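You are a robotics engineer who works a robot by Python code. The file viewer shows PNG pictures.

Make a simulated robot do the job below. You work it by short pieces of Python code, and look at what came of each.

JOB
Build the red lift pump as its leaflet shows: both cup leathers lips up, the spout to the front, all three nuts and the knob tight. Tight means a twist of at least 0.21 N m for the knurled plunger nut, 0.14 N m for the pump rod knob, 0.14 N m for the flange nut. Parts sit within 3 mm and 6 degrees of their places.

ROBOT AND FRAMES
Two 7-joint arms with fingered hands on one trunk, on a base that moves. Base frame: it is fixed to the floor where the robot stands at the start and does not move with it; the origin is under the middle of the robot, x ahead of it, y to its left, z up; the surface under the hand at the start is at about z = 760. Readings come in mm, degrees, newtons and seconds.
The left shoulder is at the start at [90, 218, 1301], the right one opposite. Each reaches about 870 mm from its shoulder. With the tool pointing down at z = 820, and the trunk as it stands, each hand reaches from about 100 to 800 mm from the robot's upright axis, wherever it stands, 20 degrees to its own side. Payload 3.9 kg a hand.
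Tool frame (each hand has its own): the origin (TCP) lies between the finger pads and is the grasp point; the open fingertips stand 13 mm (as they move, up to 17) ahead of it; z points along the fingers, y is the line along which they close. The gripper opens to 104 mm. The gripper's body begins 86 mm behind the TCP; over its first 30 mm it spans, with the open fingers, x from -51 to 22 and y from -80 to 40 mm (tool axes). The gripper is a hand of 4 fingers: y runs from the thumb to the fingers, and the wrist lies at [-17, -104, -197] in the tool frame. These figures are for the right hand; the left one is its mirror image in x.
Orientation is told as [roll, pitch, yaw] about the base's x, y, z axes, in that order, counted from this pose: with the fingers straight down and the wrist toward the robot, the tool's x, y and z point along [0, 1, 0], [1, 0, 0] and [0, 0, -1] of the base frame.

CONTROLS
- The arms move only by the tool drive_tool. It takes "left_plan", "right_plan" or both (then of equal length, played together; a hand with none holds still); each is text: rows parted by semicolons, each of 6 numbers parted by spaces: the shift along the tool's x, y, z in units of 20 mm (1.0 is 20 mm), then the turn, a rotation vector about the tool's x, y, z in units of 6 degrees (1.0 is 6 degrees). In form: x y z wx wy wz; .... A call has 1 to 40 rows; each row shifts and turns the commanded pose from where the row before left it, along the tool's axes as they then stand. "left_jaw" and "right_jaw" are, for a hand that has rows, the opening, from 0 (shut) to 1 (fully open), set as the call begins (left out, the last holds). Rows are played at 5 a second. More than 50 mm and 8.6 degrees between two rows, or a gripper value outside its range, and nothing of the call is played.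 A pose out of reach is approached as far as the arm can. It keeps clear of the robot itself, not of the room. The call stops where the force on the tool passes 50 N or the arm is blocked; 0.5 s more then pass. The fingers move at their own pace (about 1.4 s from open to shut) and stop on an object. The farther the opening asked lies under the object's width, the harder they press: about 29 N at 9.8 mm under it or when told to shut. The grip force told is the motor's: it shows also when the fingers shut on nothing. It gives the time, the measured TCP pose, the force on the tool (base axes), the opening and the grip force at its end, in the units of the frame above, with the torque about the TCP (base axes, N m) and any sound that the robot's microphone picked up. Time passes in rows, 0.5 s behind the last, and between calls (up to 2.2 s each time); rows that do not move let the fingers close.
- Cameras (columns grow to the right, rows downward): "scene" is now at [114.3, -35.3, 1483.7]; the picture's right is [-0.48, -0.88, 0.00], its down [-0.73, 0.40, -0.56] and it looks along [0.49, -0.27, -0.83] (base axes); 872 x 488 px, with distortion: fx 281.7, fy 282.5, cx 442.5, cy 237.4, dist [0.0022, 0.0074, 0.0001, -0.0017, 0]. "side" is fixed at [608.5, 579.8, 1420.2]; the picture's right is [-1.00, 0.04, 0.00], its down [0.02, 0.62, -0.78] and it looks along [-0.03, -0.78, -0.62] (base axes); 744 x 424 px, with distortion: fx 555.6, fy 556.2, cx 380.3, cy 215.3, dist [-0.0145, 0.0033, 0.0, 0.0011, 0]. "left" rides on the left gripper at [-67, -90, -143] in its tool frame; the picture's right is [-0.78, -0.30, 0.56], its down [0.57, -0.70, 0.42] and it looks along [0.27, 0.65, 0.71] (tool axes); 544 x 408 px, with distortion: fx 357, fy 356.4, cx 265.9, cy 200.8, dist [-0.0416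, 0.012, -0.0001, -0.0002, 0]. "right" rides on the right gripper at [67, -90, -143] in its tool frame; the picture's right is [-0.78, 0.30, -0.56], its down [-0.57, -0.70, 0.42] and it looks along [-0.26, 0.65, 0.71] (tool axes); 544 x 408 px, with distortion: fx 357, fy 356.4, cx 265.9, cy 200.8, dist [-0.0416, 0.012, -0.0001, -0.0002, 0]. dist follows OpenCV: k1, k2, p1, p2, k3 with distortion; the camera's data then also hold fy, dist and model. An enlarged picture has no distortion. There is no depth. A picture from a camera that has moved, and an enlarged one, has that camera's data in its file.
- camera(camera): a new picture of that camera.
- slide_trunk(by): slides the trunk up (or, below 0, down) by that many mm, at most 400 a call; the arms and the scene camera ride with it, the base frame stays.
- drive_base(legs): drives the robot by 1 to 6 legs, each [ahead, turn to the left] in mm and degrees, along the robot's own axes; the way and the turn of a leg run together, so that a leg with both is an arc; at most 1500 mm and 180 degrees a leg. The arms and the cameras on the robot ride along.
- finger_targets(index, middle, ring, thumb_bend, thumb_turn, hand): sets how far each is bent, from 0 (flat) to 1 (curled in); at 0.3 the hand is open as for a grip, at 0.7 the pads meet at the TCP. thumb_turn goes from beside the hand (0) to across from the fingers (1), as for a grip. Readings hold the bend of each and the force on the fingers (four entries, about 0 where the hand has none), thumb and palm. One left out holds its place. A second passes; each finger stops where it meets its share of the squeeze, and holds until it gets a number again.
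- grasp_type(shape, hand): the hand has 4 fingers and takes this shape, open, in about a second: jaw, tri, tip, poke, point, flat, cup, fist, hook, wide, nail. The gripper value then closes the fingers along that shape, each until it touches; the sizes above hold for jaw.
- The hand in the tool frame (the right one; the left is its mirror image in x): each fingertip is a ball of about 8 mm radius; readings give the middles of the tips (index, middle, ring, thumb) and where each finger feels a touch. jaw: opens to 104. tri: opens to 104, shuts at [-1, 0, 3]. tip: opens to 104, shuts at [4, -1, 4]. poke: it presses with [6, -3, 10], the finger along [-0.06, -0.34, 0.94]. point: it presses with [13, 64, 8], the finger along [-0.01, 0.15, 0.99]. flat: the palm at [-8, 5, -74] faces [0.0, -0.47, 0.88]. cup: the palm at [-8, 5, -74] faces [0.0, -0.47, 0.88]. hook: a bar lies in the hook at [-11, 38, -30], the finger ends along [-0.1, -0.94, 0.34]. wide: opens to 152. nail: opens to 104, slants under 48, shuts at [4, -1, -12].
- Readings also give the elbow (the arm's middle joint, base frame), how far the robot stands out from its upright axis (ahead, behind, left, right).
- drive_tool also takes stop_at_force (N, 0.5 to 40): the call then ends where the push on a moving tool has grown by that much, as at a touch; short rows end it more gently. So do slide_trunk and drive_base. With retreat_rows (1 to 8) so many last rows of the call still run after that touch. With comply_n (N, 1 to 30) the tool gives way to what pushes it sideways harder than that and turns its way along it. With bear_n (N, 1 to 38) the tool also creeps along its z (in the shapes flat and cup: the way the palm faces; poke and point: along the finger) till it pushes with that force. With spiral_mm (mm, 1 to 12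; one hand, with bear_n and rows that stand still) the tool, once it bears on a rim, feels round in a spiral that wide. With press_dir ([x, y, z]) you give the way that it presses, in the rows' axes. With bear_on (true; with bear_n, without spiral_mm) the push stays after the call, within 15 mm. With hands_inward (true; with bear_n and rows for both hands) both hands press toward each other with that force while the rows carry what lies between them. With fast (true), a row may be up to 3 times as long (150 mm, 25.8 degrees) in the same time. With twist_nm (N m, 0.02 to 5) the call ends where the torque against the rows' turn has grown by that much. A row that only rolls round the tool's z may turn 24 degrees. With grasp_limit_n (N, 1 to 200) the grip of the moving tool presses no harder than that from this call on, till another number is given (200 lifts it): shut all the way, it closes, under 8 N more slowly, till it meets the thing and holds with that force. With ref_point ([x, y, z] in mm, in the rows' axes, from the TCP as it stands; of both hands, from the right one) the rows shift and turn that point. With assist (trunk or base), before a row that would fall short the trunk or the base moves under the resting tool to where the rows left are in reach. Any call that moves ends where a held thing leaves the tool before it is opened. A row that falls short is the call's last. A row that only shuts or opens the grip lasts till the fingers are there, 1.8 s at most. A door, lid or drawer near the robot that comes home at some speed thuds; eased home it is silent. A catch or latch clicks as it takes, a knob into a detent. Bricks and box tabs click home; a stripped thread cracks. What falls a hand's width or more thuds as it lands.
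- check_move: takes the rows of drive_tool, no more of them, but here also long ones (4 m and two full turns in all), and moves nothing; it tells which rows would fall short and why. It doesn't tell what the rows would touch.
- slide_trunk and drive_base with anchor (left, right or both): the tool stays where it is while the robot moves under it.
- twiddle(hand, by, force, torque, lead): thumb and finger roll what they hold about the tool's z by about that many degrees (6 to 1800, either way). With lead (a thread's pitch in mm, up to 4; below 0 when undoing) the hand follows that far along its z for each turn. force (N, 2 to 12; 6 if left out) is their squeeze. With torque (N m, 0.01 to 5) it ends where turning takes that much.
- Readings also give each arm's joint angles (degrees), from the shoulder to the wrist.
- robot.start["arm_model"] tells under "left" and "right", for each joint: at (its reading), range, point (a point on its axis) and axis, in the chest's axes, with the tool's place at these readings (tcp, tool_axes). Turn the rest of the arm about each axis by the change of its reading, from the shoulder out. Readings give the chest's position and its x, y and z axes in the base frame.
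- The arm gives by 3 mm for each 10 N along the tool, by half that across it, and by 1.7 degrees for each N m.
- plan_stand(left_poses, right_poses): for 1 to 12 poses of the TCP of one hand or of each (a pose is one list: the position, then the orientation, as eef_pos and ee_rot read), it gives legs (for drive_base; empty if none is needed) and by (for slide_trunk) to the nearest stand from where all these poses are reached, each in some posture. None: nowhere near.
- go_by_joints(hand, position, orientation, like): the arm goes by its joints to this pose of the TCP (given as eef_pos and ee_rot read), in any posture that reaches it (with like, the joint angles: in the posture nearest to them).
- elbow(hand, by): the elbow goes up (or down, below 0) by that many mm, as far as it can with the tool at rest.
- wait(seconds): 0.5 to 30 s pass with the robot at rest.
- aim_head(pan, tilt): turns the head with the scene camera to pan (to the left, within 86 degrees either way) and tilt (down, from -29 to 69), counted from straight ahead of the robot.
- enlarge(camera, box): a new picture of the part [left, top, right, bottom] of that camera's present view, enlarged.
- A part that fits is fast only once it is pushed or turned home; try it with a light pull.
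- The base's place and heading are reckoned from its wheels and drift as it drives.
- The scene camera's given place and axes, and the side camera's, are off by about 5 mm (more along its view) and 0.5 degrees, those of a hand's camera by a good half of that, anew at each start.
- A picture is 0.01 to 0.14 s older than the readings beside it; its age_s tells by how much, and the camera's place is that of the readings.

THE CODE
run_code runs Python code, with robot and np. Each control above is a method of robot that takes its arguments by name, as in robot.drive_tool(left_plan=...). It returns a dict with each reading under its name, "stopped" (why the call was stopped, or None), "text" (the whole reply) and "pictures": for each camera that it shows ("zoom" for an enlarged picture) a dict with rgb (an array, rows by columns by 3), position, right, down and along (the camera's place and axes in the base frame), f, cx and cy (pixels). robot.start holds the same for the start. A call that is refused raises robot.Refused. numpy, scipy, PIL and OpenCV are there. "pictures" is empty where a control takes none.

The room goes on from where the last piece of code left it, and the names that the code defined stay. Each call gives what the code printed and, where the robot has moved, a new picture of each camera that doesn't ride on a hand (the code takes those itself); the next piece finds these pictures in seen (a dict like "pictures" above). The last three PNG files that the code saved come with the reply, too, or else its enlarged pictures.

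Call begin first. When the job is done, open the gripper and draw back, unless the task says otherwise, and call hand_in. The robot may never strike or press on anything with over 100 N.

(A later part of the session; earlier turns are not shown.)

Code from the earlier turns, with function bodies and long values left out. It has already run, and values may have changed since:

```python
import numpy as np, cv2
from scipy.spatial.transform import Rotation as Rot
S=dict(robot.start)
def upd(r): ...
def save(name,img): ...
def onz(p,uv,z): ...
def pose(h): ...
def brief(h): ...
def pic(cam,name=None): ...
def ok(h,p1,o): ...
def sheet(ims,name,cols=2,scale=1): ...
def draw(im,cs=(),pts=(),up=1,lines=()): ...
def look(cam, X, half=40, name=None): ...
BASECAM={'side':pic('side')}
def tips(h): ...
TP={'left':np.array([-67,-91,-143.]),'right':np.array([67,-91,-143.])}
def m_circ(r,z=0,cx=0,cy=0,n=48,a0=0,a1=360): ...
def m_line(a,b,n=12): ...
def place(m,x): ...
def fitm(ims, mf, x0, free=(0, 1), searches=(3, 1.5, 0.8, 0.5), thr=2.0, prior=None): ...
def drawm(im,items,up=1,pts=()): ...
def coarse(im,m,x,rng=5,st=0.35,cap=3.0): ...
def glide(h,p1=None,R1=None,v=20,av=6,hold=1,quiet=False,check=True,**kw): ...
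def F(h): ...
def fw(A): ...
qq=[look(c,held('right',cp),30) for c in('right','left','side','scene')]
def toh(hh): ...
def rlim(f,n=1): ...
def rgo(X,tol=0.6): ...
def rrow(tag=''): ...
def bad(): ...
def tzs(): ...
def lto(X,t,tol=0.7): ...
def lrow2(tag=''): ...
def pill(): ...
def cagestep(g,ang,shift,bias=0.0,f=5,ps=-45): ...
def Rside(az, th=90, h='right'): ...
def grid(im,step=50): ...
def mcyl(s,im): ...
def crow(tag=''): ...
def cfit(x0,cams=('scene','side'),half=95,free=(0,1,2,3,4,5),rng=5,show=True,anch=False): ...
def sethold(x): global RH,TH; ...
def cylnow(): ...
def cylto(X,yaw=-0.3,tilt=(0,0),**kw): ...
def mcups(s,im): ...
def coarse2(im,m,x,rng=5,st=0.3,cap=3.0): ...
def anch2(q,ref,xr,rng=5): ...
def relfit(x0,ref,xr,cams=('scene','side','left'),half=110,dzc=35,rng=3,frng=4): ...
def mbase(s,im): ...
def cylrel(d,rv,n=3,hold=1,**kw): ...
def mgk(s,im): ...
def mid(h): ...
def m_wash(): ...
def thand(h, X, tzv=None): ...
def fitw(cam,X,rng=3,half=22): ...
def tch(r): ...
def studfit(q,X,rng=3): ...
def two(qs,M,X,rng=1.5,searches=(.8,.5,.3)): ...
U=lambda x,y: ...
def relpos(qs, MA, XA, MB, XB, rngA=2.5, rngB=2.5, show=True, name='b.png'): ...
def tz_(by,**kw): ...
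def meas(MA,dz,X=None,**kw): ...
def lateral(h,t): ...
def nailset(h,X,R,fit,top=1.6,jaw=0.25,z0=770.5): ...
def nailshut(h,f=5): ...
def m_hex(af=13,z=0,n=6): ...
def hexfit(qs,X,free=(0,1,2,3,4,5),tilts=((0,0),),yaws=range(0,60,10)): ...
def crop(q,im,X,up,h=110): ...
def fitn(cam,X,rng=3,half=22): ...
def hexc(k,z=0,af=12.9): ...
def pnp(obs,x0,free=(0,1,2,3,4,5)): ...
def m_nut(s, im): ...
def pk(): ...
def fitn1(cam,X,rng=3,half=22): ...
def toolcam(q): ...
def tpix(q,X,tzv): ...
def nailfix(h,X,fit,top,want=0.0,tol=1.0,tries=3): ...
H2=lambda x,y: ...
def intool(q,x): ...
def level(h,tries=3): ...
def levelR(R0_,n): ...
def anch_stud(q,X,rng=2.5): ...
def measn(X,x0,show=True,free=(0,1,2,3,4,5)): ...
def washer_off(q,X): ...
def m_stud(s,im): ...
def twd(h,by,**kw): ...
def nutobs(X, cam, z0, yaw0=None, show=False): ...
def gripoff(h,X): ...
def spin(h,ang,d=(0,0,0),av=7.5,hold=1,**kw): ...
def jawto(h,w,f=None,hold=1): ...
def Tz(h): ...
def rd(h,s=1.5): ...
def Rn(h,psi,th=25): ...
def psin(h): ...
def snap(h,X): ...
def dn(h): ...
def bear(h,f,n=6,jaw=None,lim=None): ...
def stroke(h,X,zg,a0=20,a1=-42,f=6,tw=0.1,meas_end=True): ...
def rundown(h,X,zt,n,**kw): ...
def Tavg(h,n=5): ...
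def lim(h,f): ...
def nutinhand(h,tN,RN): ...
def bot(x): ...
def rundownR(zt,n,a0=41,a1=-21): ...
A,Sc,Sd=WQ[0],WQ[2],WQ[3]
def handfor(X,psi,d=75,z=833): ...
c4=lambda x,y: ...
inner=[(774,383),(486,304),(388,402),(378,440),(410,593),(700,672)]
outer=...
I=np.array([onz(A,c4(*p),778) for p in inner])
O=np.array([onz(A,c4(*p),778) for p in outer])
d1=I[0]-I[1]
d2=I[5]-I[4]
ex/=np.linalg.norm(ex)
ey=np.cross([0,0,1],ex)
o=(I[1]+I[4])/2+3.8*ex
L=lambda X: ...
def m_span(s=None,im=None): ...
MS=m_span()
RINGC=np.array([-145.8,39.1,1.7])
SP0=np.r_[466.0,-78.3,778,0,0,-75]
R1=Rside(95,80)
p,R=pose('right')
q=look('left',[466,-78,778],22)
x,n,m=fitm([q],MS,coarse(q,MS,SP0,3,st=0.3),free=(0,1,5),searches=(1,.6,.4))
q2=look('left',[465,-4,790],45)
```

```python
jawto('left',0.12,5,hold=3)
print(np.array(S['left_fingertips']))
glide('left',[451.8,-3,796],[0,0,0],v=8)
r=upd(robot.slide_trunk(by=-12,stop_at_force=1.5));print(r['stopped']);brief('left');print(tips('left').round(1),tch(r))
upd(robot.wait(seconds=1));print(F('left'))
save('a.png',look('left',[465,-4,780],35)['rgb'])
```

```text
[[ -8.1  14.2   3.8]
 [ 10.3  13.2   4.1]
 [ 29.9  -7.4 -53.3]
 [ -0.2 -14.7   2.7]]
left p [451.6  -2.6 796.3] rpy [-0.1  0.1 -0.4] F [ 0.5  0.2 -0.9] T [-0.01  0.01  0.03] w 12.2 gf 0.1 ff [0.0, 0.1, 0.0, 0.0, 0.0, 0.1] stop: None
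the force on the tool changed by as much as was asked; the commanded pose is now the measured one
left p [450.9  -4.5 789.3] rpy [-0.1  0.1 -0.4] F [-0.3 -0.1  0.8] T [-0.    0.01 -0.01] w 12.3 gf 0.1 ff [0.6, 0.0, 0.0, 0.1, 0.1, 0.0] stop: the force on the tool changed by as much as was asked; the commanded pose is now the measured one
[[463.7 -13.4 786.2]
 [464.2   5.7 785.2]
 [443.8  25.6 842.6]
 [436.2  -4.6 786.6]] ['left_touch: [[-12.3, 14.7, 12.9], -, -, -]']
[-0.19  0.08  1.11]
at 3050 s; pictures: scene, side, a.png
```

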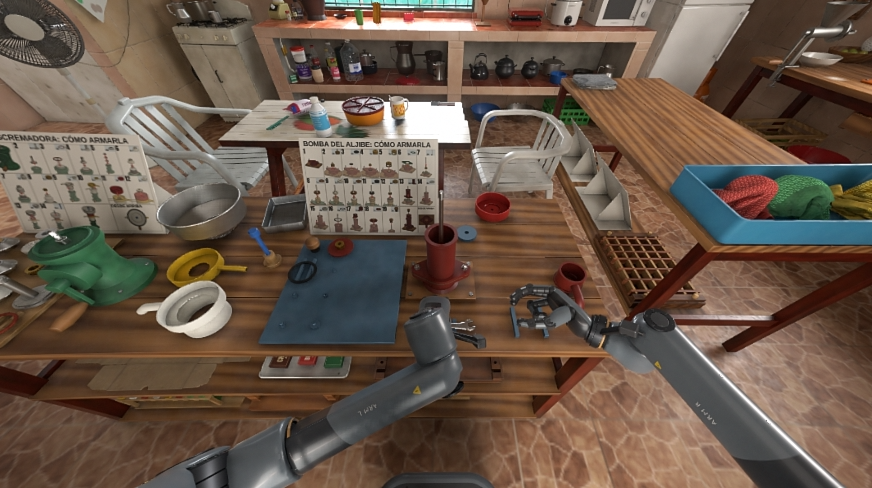

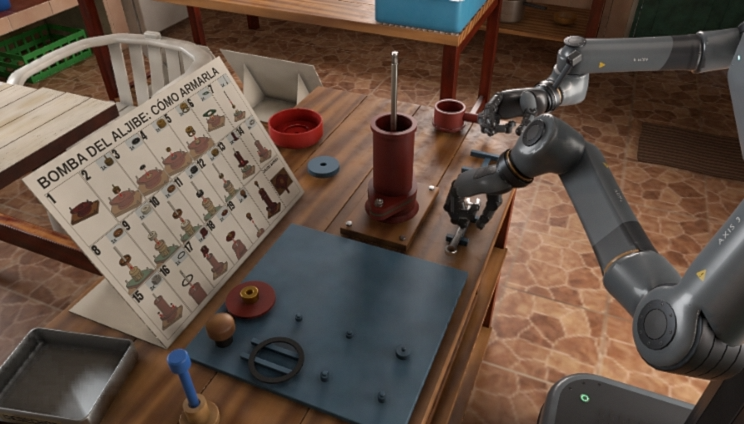

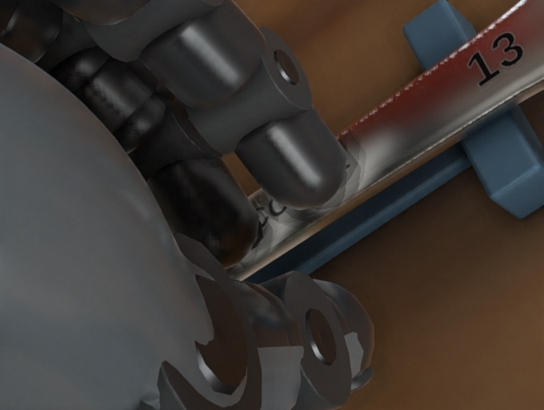

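```python
tz_(5);jawto('left',0.27,5,hold=2)
glide('left',[465.8,-3.5,794.3],[0,0,0],v=6)
z=pose('left')[0][2]
r=upd(robot.slide_trunk(by=778.6-z,stop_at_force=2));print(r['stopped']);brief('left');print(tips('left').round(1),tch(r))
q=look('left',[465,-4,776],30)
x,n,m=fitm([qq:=look('left',[466,-78,778],22)],MS,coarse(qq,MS,SP0,3,st=0.3),free=(0,1,5),searches=(1,.6,.4));print(x.round(2),n,m,intool(qq,x)[0].round(1))
sheet([q['rgb'],drawm(qq,[(MS,x)])],'a.png')
```

```text
left p [467.   -4.9 793.8] rpy [-0.   0.1  0.1] F [-0.2  0.4  0.9] T [ 0.02 -0.   -0.02] w 26.9 gf 0.1 ff [0.0, 0.1, 0.1, 0.1, 0.0, 0.0] stop: None
None
left p [466.6  -4.8 779.1] rpy [0.1 0.1 0.1] F [0.3 0.7 0.2] T [-0.01  0.01  0.02] w 26.9 gf 0.0 ff [0.0, 0.1, 0.1, 0.0, 0.1, 0.0] stop: None
[[488.6 -13.9 775.2]
 [488.8   6.2 774. ]
 [459.2  25.  832.5]
 [443.2  -5.1 775.8]] []
[464.72 -79.6  778.     0.     0.   -73.32] 65 0.09 [-75.2  -1.2   1.3]
at 3055 s; pictures: scene, side, a.png
```

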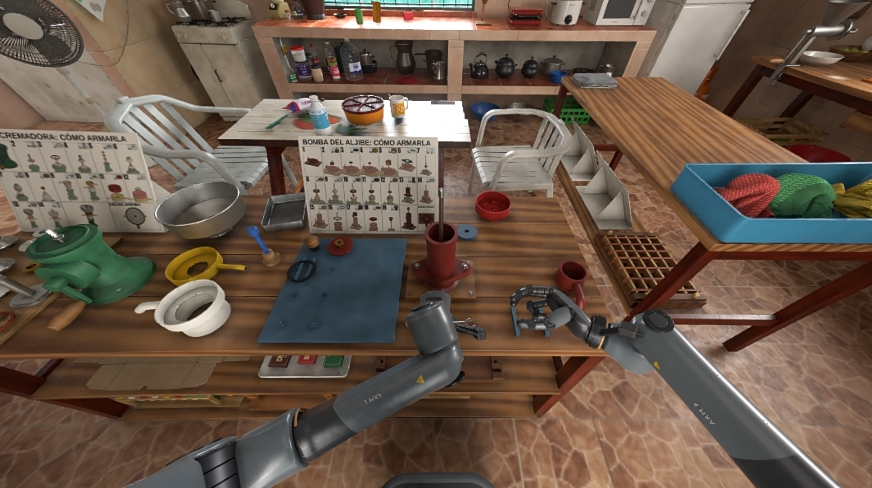

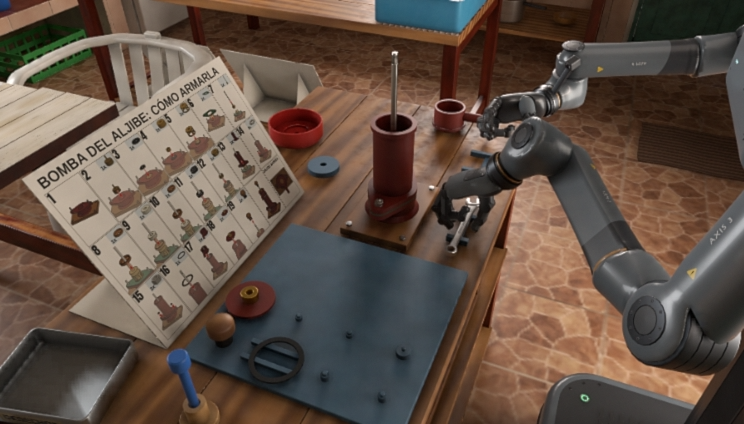

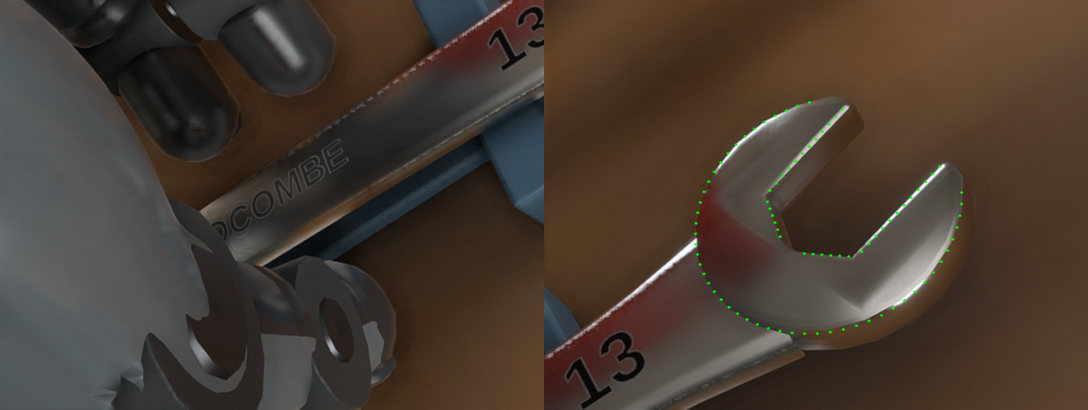

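```python
r=jawto('left',0.0,4,hold=1);upd(robot.wait(seconds=1));brief('left');print(np.array(S['left_fingertips']),tch(S))
def spanobs(h='left',x0=None,free=(0,1,2,3,4,5),rng=2):
    p,R=pose(h)
    if x0 is None:
        t,Rt=SPT[h];x0=np.r_[p+R@t,np.degrees(Rot.from_matrix(R@Rt).as_rotvec())]
    qq=look(h,x0[:3],22);x=coarse(qq,MS,x0,rng,st=0.3)
    x,n,m=fitm([qq],MS,x,free=(0,1,5),searches=(1.2,.8,.5))
    return x,n,m,qq
x,n,m,qq=spanobs('left',SP0);print(x.round(2),n,m,intool(qq,x)[0].round(1))
q=look('left',[465,-4,776],30)
sheet([q['rgb'],drawm(qq,[(MS,x)])],'a.png')
```

```text
left p [466.5  -5.1 779.1] rpy [-0.   0.1  0.1] F [ 0.1 -0.7 -0.3] T [0.01 0.   0.01] w 9.8 gf 4.2 ff [2.2, 1.2, 0.1, 0.0, 3.6, 0.1] stop: None
[[ -8.   12.3   3.4]
 [ 10.8  11.8   3.9]
 [ 29.5  -6.3 -61.3]
 [  0.  -14.6   3.2]] ['left_touch: [[-7.6, 6.0, 4.1], [11.8, 5.8, 4.8], -, [0.2, -8.4, 4.0]]']
[464.1  -79.42 778.     0.     0.   -75.05] 65 0.06 [-74.8  -1.7   1.3]
at 3057 s; pictures: scene, side, a.png
```

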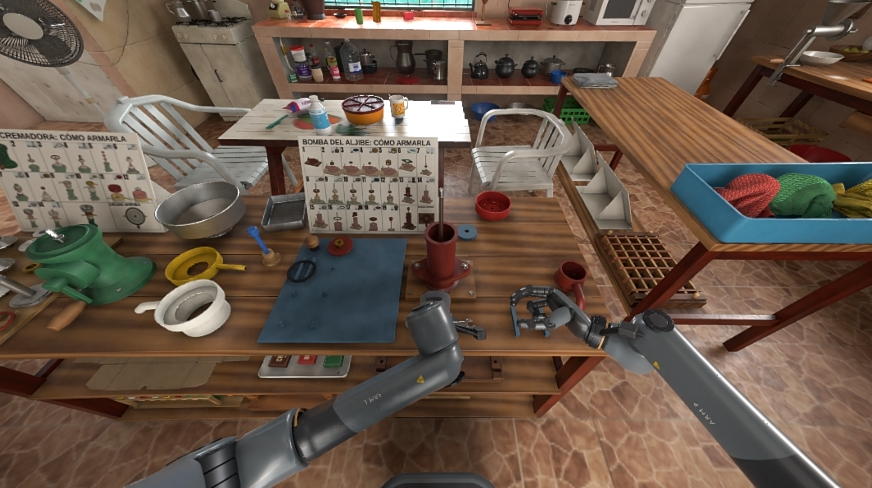

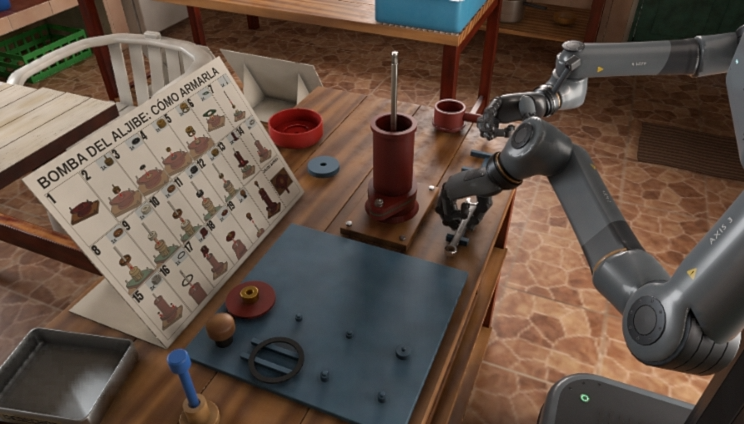

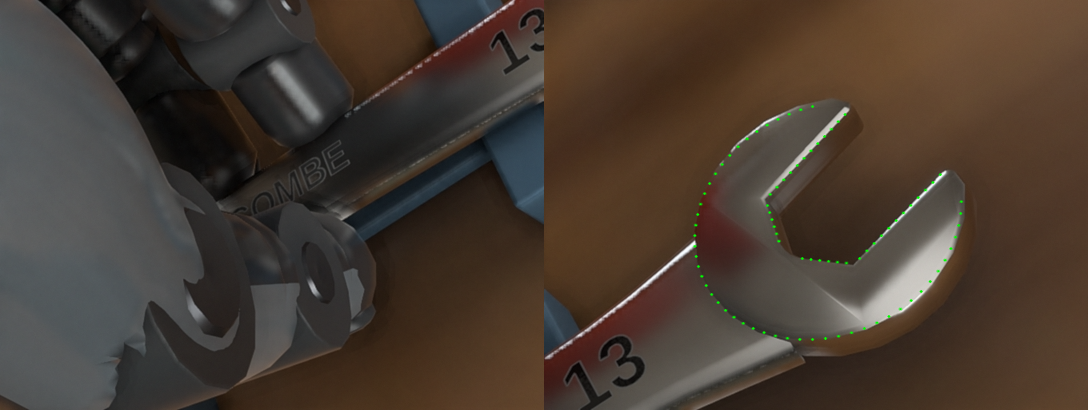

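```python
for f in (8,14,22):
    lim('left',f);brief('left');print(tch(S))
PICKL=pose('left')
tz_(8);brief('left')
tz_(22);brief('left');print(tch(S))
x,n,m,qq=spanobs('left',np.r_[464.1,-79.4,808,0,0,-75]);print(x.round(2),n,m,intool(qq,x)[0].round(1))
x6,n,m=fitm([qq],MS,x,free=(0,1,2,3,4,5),searches=(.8,.5,.3));print(x6.round(2),n,m)
q=look('right',[465,-40,806],60);q3=look('side',[465,-4,806],70)
sheet([q['rgb'],drawm(qq,[(MS,x6)]),q3['rgb']],'a.png')
```

```text
left p [466.5  -5.  779.3] rpy [-0.   0.1  0.1] F [-0.1 -0.2  0.3] T [-0.03  0.04 -0.02] w 9.1 gf 7.6 ff [4.4, 2.8, 0.1, 0.0, 7.4, 0.0] stop: None
['left_touch: [[-8.4, 5.9, 4.4], [11.3, 5.5, 4.2], -, [-0.3, -7.5, 4.4]]']
left p [466.6  -4.8 780.5] rpy [-0.   0.1  0.1] F [-0.5 -0.4  1.7] T [-0.01 -0.   -0.02] w 6.7 gf 14.5 ff [7.7, 5.4, 0.1, 0.1, 13.2, 0.0] stop: None
['left_touch: [[-8.1, 5.5, 5.3], [10.6, 6.0, 3.9], -, [-0.2, -8.5, 5.0]]']
left p [469.2  -4.8 783.4] rpy [-0.2 -0.1  0.2] F [-0.   1.   9.2] T [-0.04  0.1   0.03] w 5.1 gf 21.7 ff [9.8, 7.2, 0.0, 0.0, 23.3, 0.1] stop: None
['left_touch: [[-6.6, 3.0, 4.7], [11.4, 2.7, 3.3], -, [2.7, -6.7, 8.4]]']
  stop: the held thing left the tool; the commanded pose is now the measured one
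left p [466.7  -3.7 788.3] rpy [-0.1  0.   0.1] F [-1.8 -1.2  3.8] T [0.02 0.03 0.01] w 0.0 gf 21.8 ff [0.1, 0.0, 0.0, 0.0, 0.0, 0.1] stop: the held thing left the tool; the commanded pose is now the measured one
left p [466.7  -2.7 808.9] rpy [-0.   0.1  0.1] F [ 0.1 -0.3  0.5] T [-0.02  0.01 -0.01] w 0.0 gf 22.2 ff [0.0, 0.1, 0.0, 0.1, 0.1, 0.0] stop: None
[]
[461.95 -77.81 808.     0.     0.   -78.66] 7 0.18 [-74.6  -5.8  -0.7]
[ 402.09  -80.04  897.54  -94.74   28.77 -146.78] 15 0.02
at 3061 s; pictures: scene, side, a.png
```

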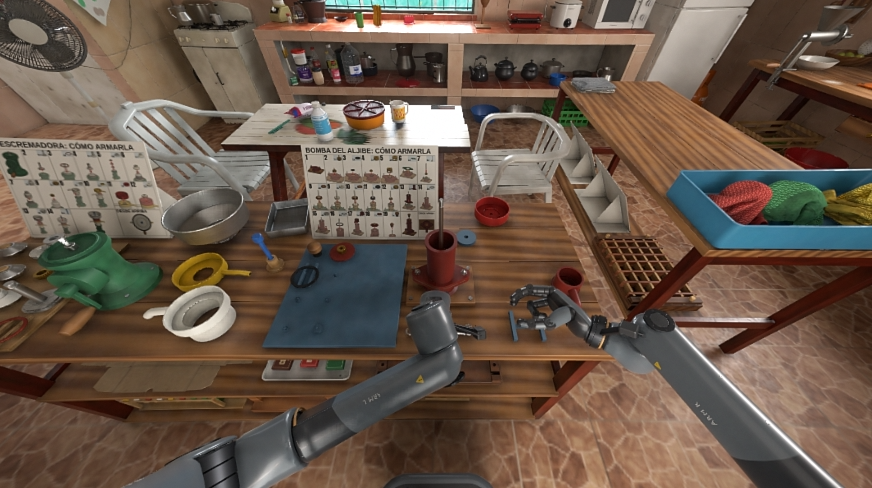

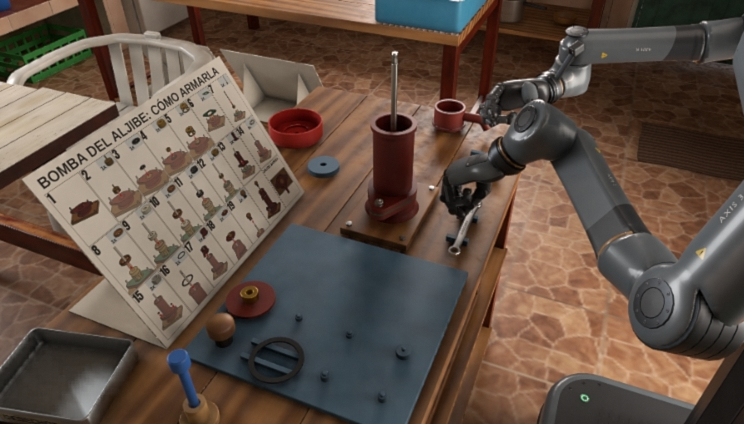

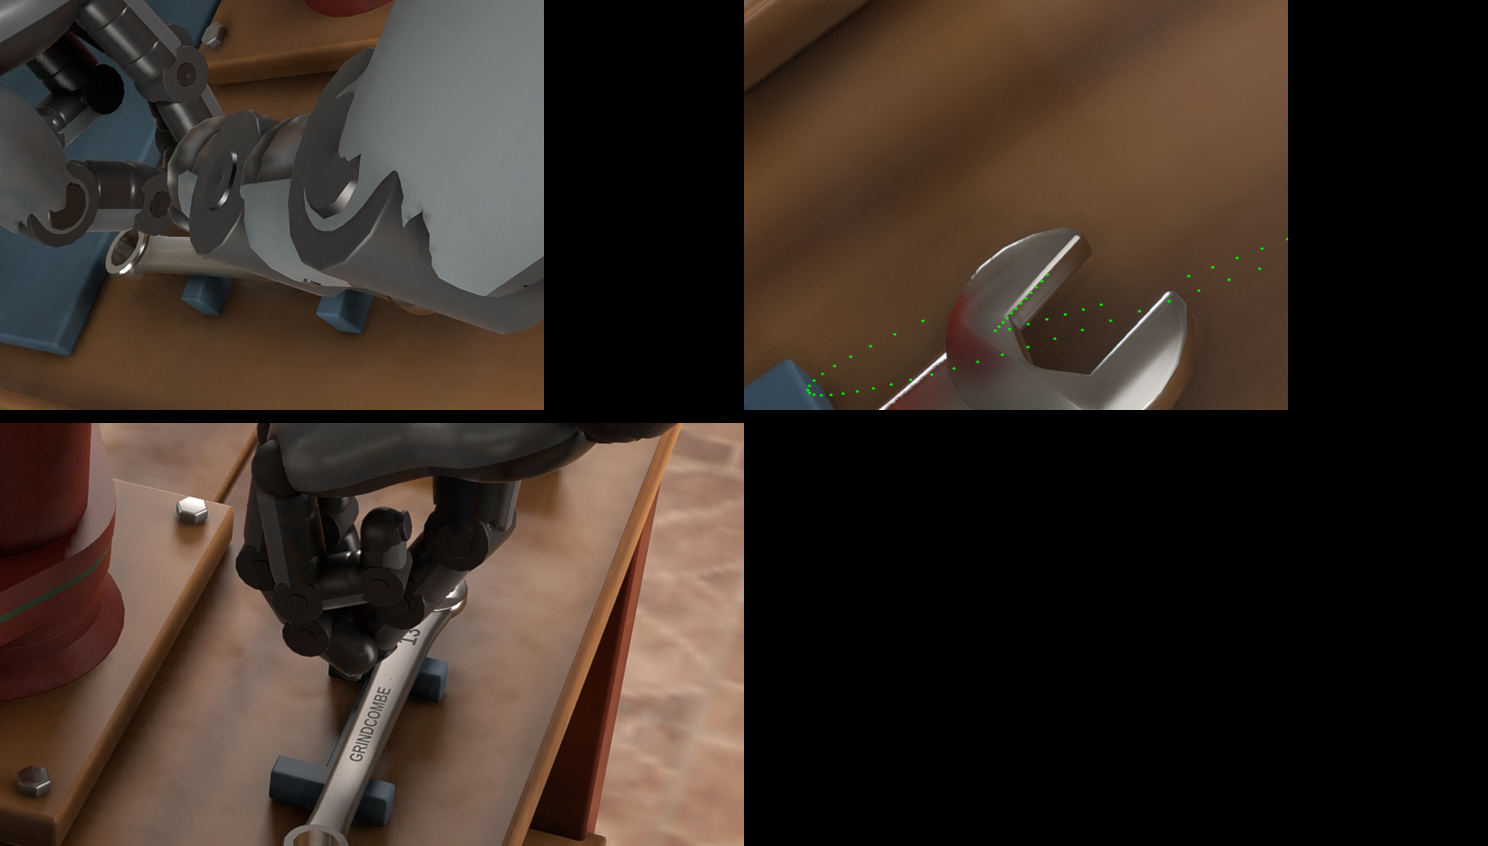

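```python
jawto('left',0.3,4,hold=2)
best=None
for du in (-9,-6,-3,0):
  for dv in (-3,0,3):
    x0=np.r_[464.1+du,-79.4+dv,778,0,0,-75]
    if best is None: qq=look('left',x0[:3],26)
    x,n,m=fitm([qq],MS,coarse(qq,MS,x0,2,st=0.3),free=(0,1,5),searches=(1.2,.8,.5))
    if best is None or n>best[1]: best=(x,n,m)
x,n,m=best;print(x.round(2),n,m)
q2=look('left',[460,-4,776],45);q3=look('side',[462,60,778],30)
ring=place(np.r_[RINGC,0,0,0][None],x)[0][0];print('ring',ring.round(1))
sheet([drawm(qq,[(MS,x)]),draw(q2,[],lines=[(x[:3]-[0,0,.6],ring-[0,0,2.3])]),draw(q3,[],[ring])],'a.png')
```

```text
[464.54 -77.75 778.     0.     0.   -72.3 ] 67 0.09
ring [457.5  73.  779.7]
at 3063 s; pictures: scene, side, a.png
```

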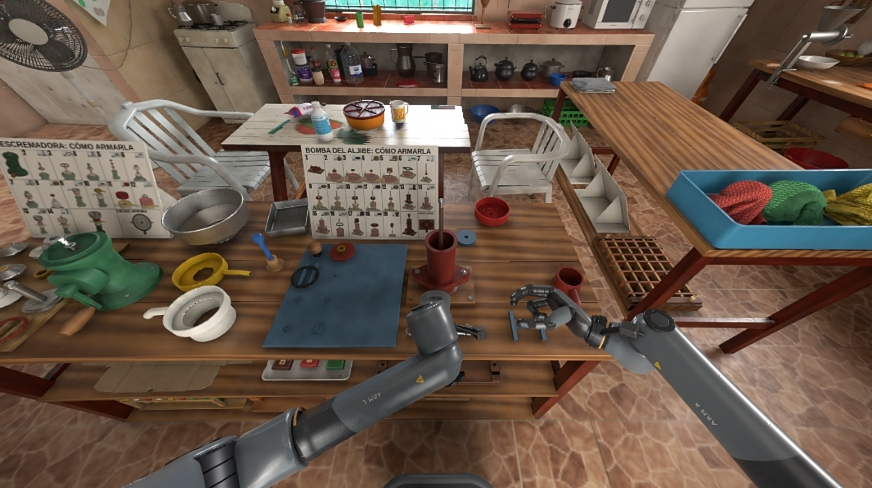

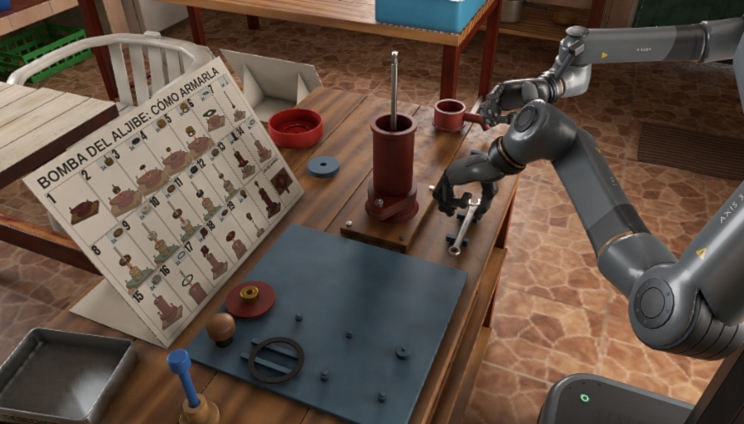

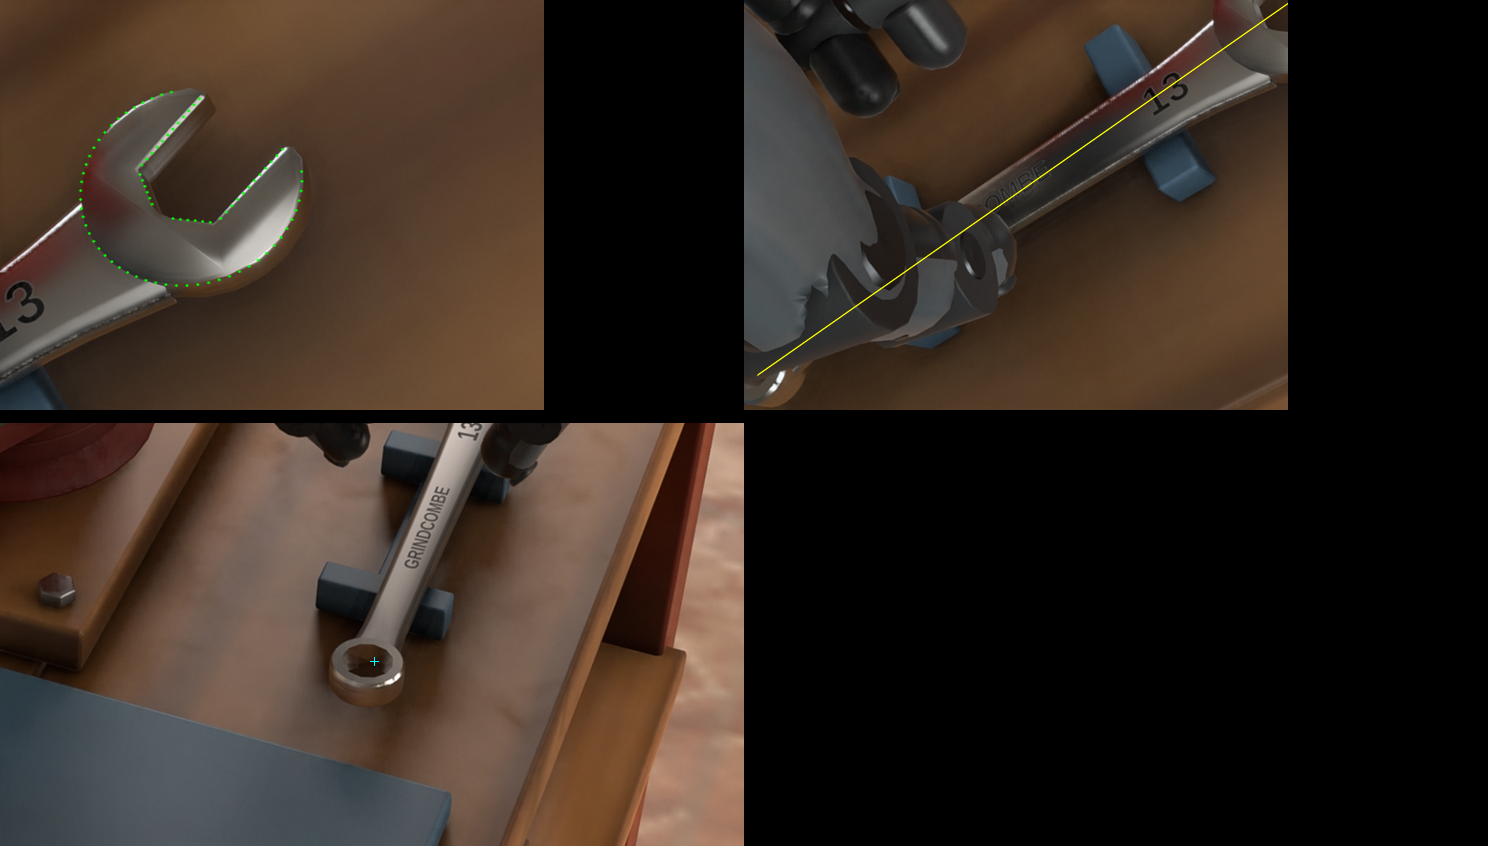

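```python
glide('left',[463.0,-3.5,806],[0,0,2],v=6)
z=pose('left')[0][2]
r=upd(robot.slide_trunk(by=776.6-z,stop_at_force=2));print(r['stopped']);brief('left')
r=jawto('left',0.0,4,hold=1);upd(robot.wait(seconds=1));brief('left');print(np.array(S['left_fingertips']).tolist(),tch(S))
x,n,m,qq=spanobs('left',np.r_[464.5,-78,778,0,0,-73]);print(x.round(2),n,m,intool(qq,x)[0].round(1))
lim('left',8);upd(robot.wait(seconds=1));brief('left');print(np.array(S['left_fingertips']).tolist(),tch(S))
x,n,m,qq2=spanobs('left',x);print(x.round(2),n,m,intool(qq2,x)[0].round(1))
q=look('left',[465,-4,776],30);q3=look('side',[462,0,778],30)
sheet([q['rgb'],drawm(qq2,[(MS,x)]),q3['rgb']],'a.png')
```

```text
left p [463.6  -4.9 805.6] rpy [-0.1  0.   1.9] F [ 0.6 -0.4  0. ] T [-0.    0.01  0.  ] w 30.7 gf 0.2 ff [0.0, 0.0, 0.0, 0.0, 0.0, 0.0] stop: None
None
left p [463.2  -5.9 777.8] rpy [-0.2  0.1  1.8] F [ 0.1  0.7 -0.7] T [-0.    0.01  0.01] w 30.7 gf 0.0 ff [0.0, 0.0, 0.0, 0.0, 0.1, 0.1] stop: None
left p [462.8  -4.8 776.7] rpy [-0.2  0.   1.8] F [1.3 0.  1.4] T [ 0.02 -0.02 -0.03] w 10.9 gf 4.4 ff [2.0, 3.2, 0.0, 0.1, 3.2, 0.0] stop: None
[[-7.9, 12.4, 4.1], [10.5, 11.8, 3.5], [30.2, -6.4, -61.4], [-0.5, -15.1, 2.0]] ['left_touch: [[-7.7, 5.6, 2.4], [13.4, 7.9, 9.6], -, [0.2, -8.2, 3.3]]']
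[463.94 -78.28 778.     0.     0.   -72.57] 64 0.09 [-73.6  -1.5  -1.2]
left p [462.9  -4.8 776.5] rpy [-0.2  0.   1.8] F [ 2.3 -0.2 -0.3] T [ 0.02 -0.07 -0.05] w 10.6 gf 7.9 ff [3.8, 4.2, 0.1, 0.0, 6.3, 0.0] stop: None
[[-7.9, 12.4, 4.1], [10.5, 11.8, 3.5], [30.3, -5.1, -64.0], [0.2, -13.7, 1.9]] ['left_touch: [[-8.1, 6.0, 3.3], [12.4, 8.5, 7.7], -, [-0.4, -7.5, 3.4]]']
[464.04 -78.18 778.     0.     0.   -72.65] 65 0.11 [-73.5  -1.5  -1.5]
at 3070 s; pictures: scene, side, a.png
```

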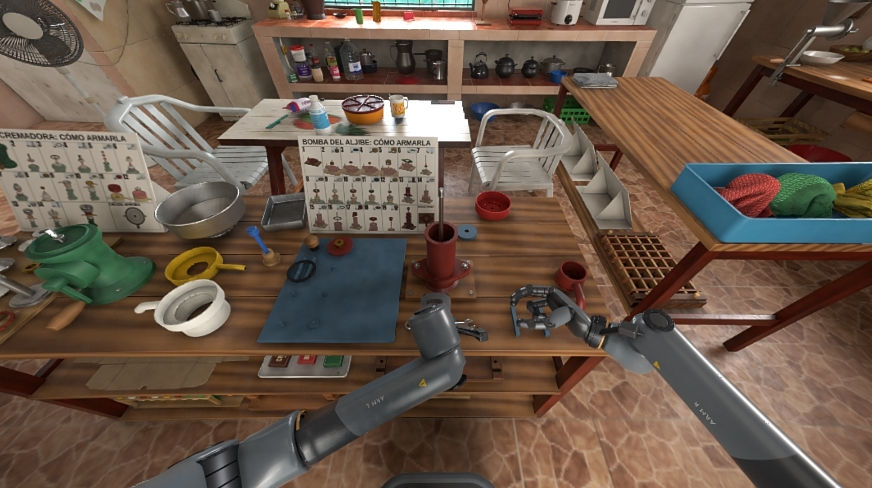

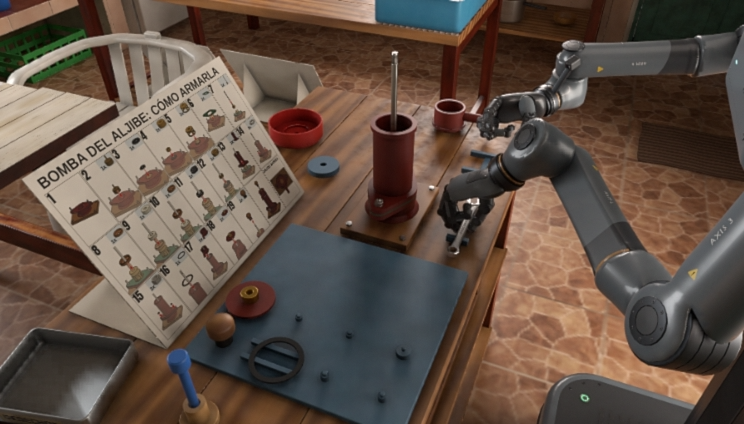

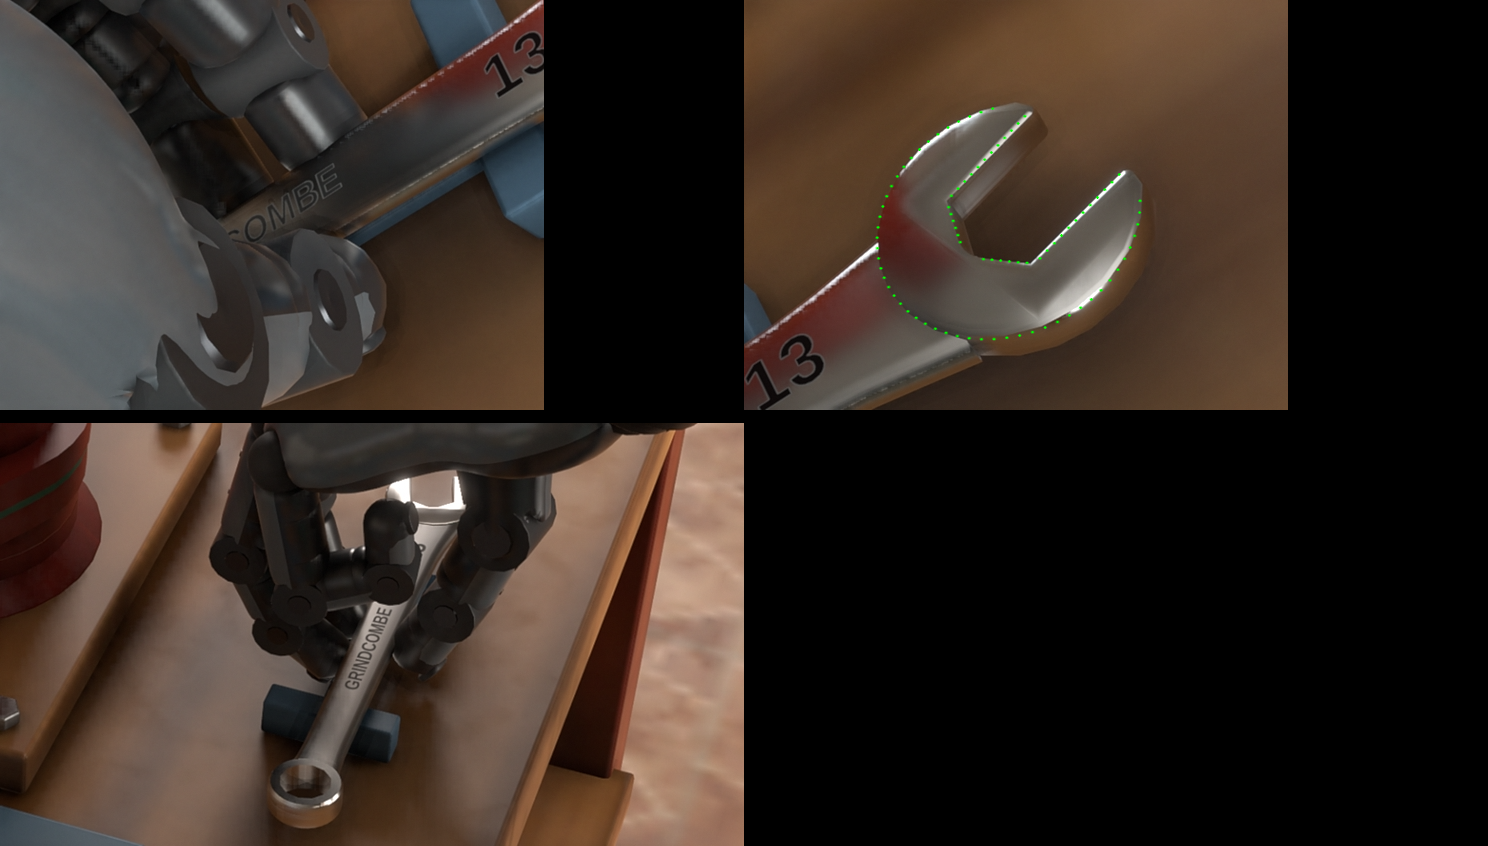

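```python
PICKL=pose('left')
for dz in (3,4):
    tz_(dz);upd(robot.wait(seconds=0.5));brief('left');print(tch(S))
p,R=pose('left')
x,n,m,qq=spanobs('left',np.r_[464,-78.2,778+p[2]-776.5,0,0,-73],rng=3);print(x.round(2),n,m,intool(qq,x)[0].round(1))
q=look('left',[465,-4,780],30);q3=look('side',[462,0,778],30)
sheet([q['rgb'],drawm(qq,[(MS,x)]),q3['rgb']],'a.png')
```

```text
left p [463.7  -6.  778.8] rpy [-0.2  0.1  1.8] F [ 0.1 -0.8 -1.1] T [ 0.04 -0.    0.01] w 10.4 gf 8.1 ff [3.5, 3.4, 0.0, 0.0, 6.8, 0.0] stop: None
['left_touch: [[-7.7, 5.9, 3.0], [11.6, 6.1, 3.7], -, [0.0, -7.8, 2.7]]']
left p [463.   -5.3 781.3] rpy [-0.2  0.1  1.8] F [ 0.2 -0.1 -0.8] T [-0.02 -0.04 -0.01] w 10.4 gf 7.7 ff [3.6, 3.4, 0.1, 0.1, 6.8, 0.1] stop: None
['left_touch: [[-8.3, 6.4, 2.4], [11.5, 6.4, 3.7], -, [0.3, -8.1, 3.5]]']
[467.96 -76.34 782.8    0.     0.   -69.78] 24 0.24 [-71.7   1.7   0.8]
at 3073 s; pictures: scene, side, a.png
```

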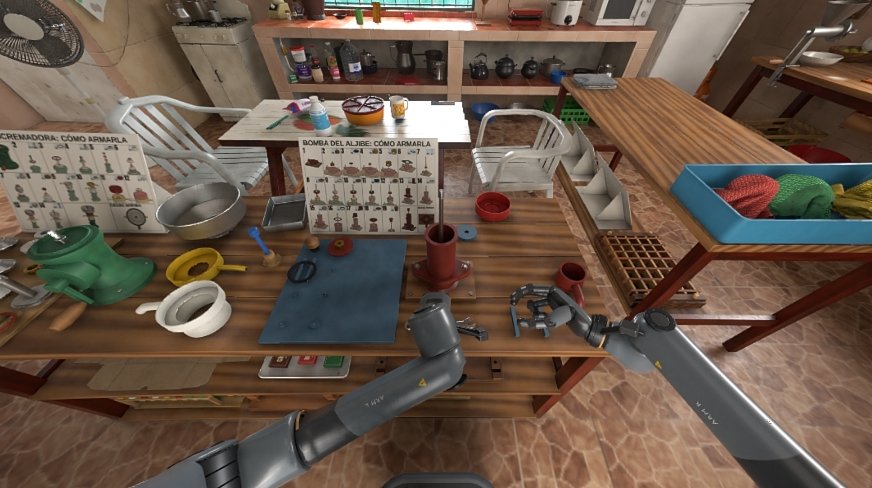

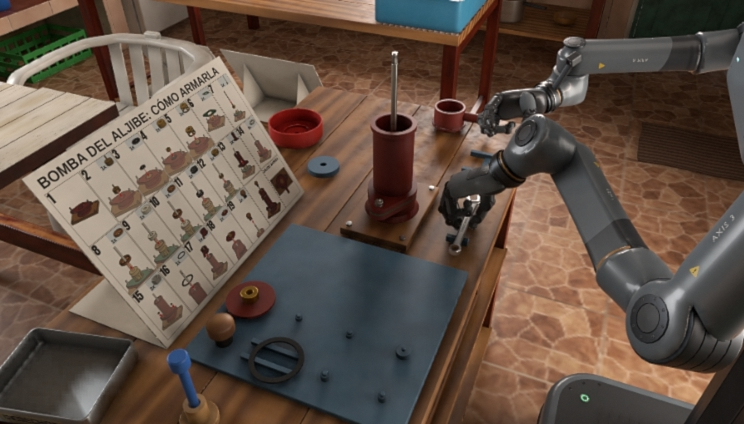

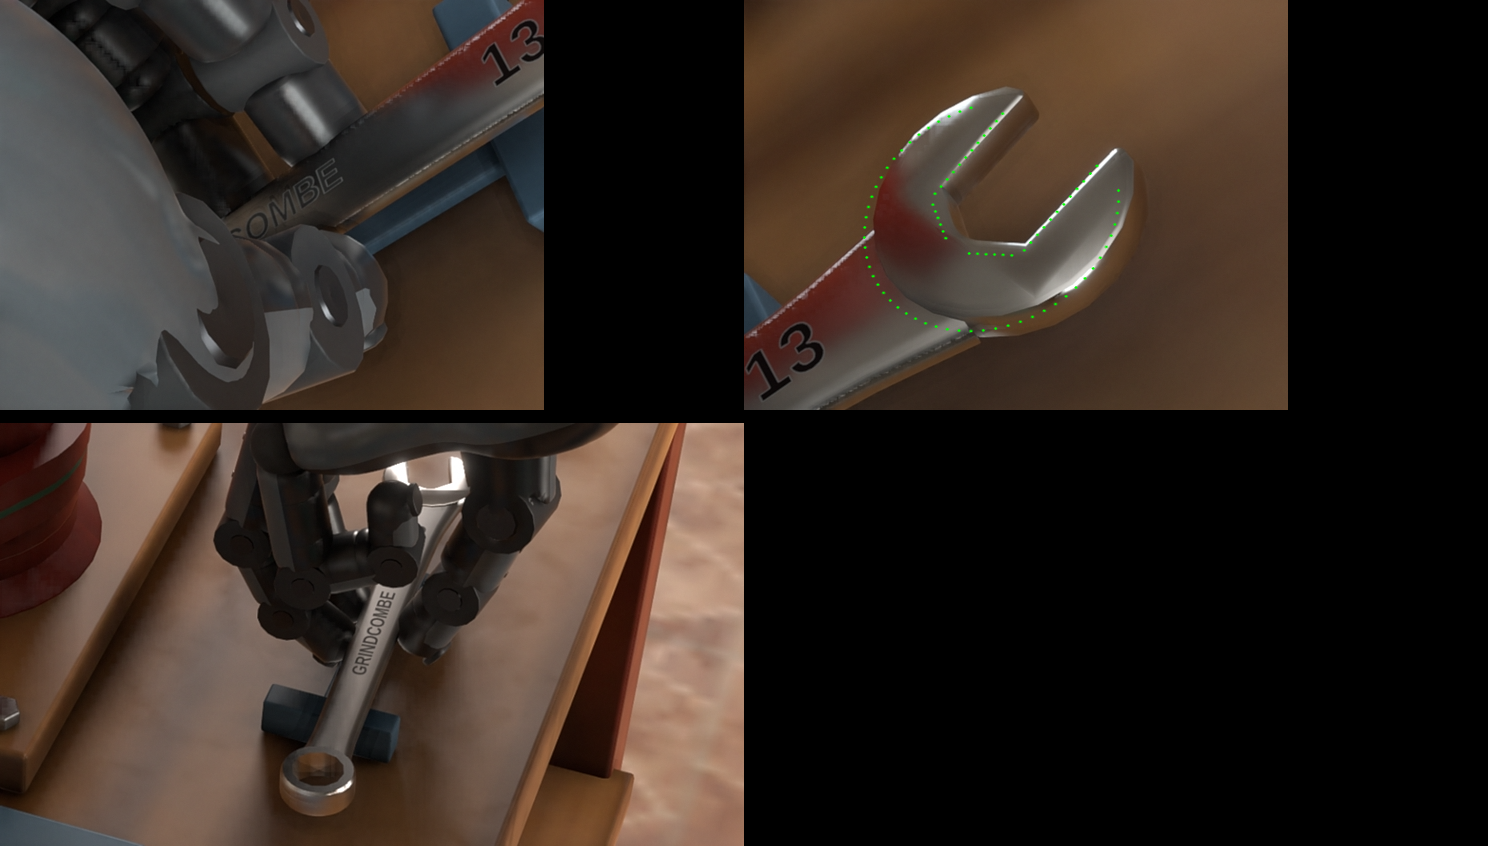

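```python
tz_(18);brief('left');print(tch(S))
Rz=lambda a:Rot.from_euler('z',a,degrees=True).as_matrix()
TH=5.7
def m_spanF(s,im):
    # origin: nut middle on the top face, x along the jaw
    Rm=Rot.from_rotvec(np.radians(m_spanF.x[3:6])).as_matrix();v=Rm.T@(im['position']-m_spanF.x[:3]);a=np.degrees(np.arctan2(v[1],v[0]))
    o=[MS]
    c=m_circ(14.35,-TH,-1.8,0,n=50,a0=48,a1=312);an=np.linspace(48,312,50)
    o.append(c[(np.cos(np.radians(an-a))>0.25)&(abs(an-165)>42)])
    if v[1]<-20:o.append(m_line([0,6.75,-TH],[9,6.8,-TH],8))
    if v[1]>20:o.append(m_line([0,-6.75,-TH],[9,-6.8,-TH],8))
    return np.vstack(o)
def spanfit(qs,x0,starts=((0,0),),rng=2.5,pz=0.15,free=(0,1,2,3,4,5)):
    best=None;R0_=Rot.from_rotvec(np.radians(x0[3:6])).as_matrix();hx=R0_@fw(165);hy=R0_@fw(255)
    for ro,yw in starts:
        Rk=Rot.from_rotvec(np.radians(yw)*np.array([0,0,1.])).as_matrix()@Rot.from_rotvec(np.radians(ro)*hx).as_matrix()@R0_
        x=np.r_[x0[:3],np.degrees(Rot.from_matrix(Rk).as_rotvec())];m_spanF.x=x
        x=coarse(qs[0],m_spanF(0,qs[0]),x,rng,st=0.3)
        pr=np.array([.02,.02,pz,.01,.01,.01])[list(free)]
        x,n,m=fitm(qs,m_spanF,x,free=free,searches=(1.2,.8,.5,.35),prior=pr)
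        if best is None or n>best[1]: best=(x,n,m)
    m_spanF.x=best[0];return best
def spantell(x):
    Rm=Rot.from_rotvec(np.radians(x[3:6])).as_matrix();hx=Rm@fw(165);hy=Rm@fw(255)
    print('  head',x[:3].round(1),'jaw dir',np.degrees(np.arctan2(Rm[1,0],Rm[0,0])).round(1),'ring end up',np.degrees(np.arcsin(hx[2])).round(1),'roll',np.degrees(np.arcsin(hy[2])).round(1))
p,R=pose('left');x0=np.r_[p+R@[-73.5,-1.5,-1.0],0,0,-72.6]
qq=look('left',x0[:3],22)
x,n,m=spanfit([qq],x0,starts=[(r_,0) for r_ in (-15,-8,0,8,15)],rng=3.5);print(n,m,len(m_spanF(0,qq)));spantell(x);print(intool(qq,x)[0].round(1))
q3=look('side',x[:3],25);ring=place(np.r_[RINGC,0,0,0][None],x)[0][0];q4=look('side',ring,25);q5=look('scene',ring,25)
sheet([drawm(qq,[(m_spanF,x)]),drawm(q3,[(MS,x)]),draw(q4,[],[ring]),draw(q5,[],[ring])],'a.png')
```

```text
left p [463.7  -5.9 800.4] rpy [-0.2  0.1  1.8] F [-0.3 -0.1 -0.1] T [-0.03  0.02  0.02] w 10.1 gf 8.0 ff [3.5, 3.3, 0.0, 0.0, 6.8, 0.0] stop: None
['left_touch: [[-8.4, 5.7, 2.5], [11.0, 4.6, 2.9], -, [-1.1, -7.9, 2.6]]']
90 0.08 114
  head [469.2 -79.4 799.4] jaw dir -69.6 ring end up 1.1 roll -1.2
[-73.8   3.5   1.2]
at 3074 s; pictures: scene, side, a.png
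```

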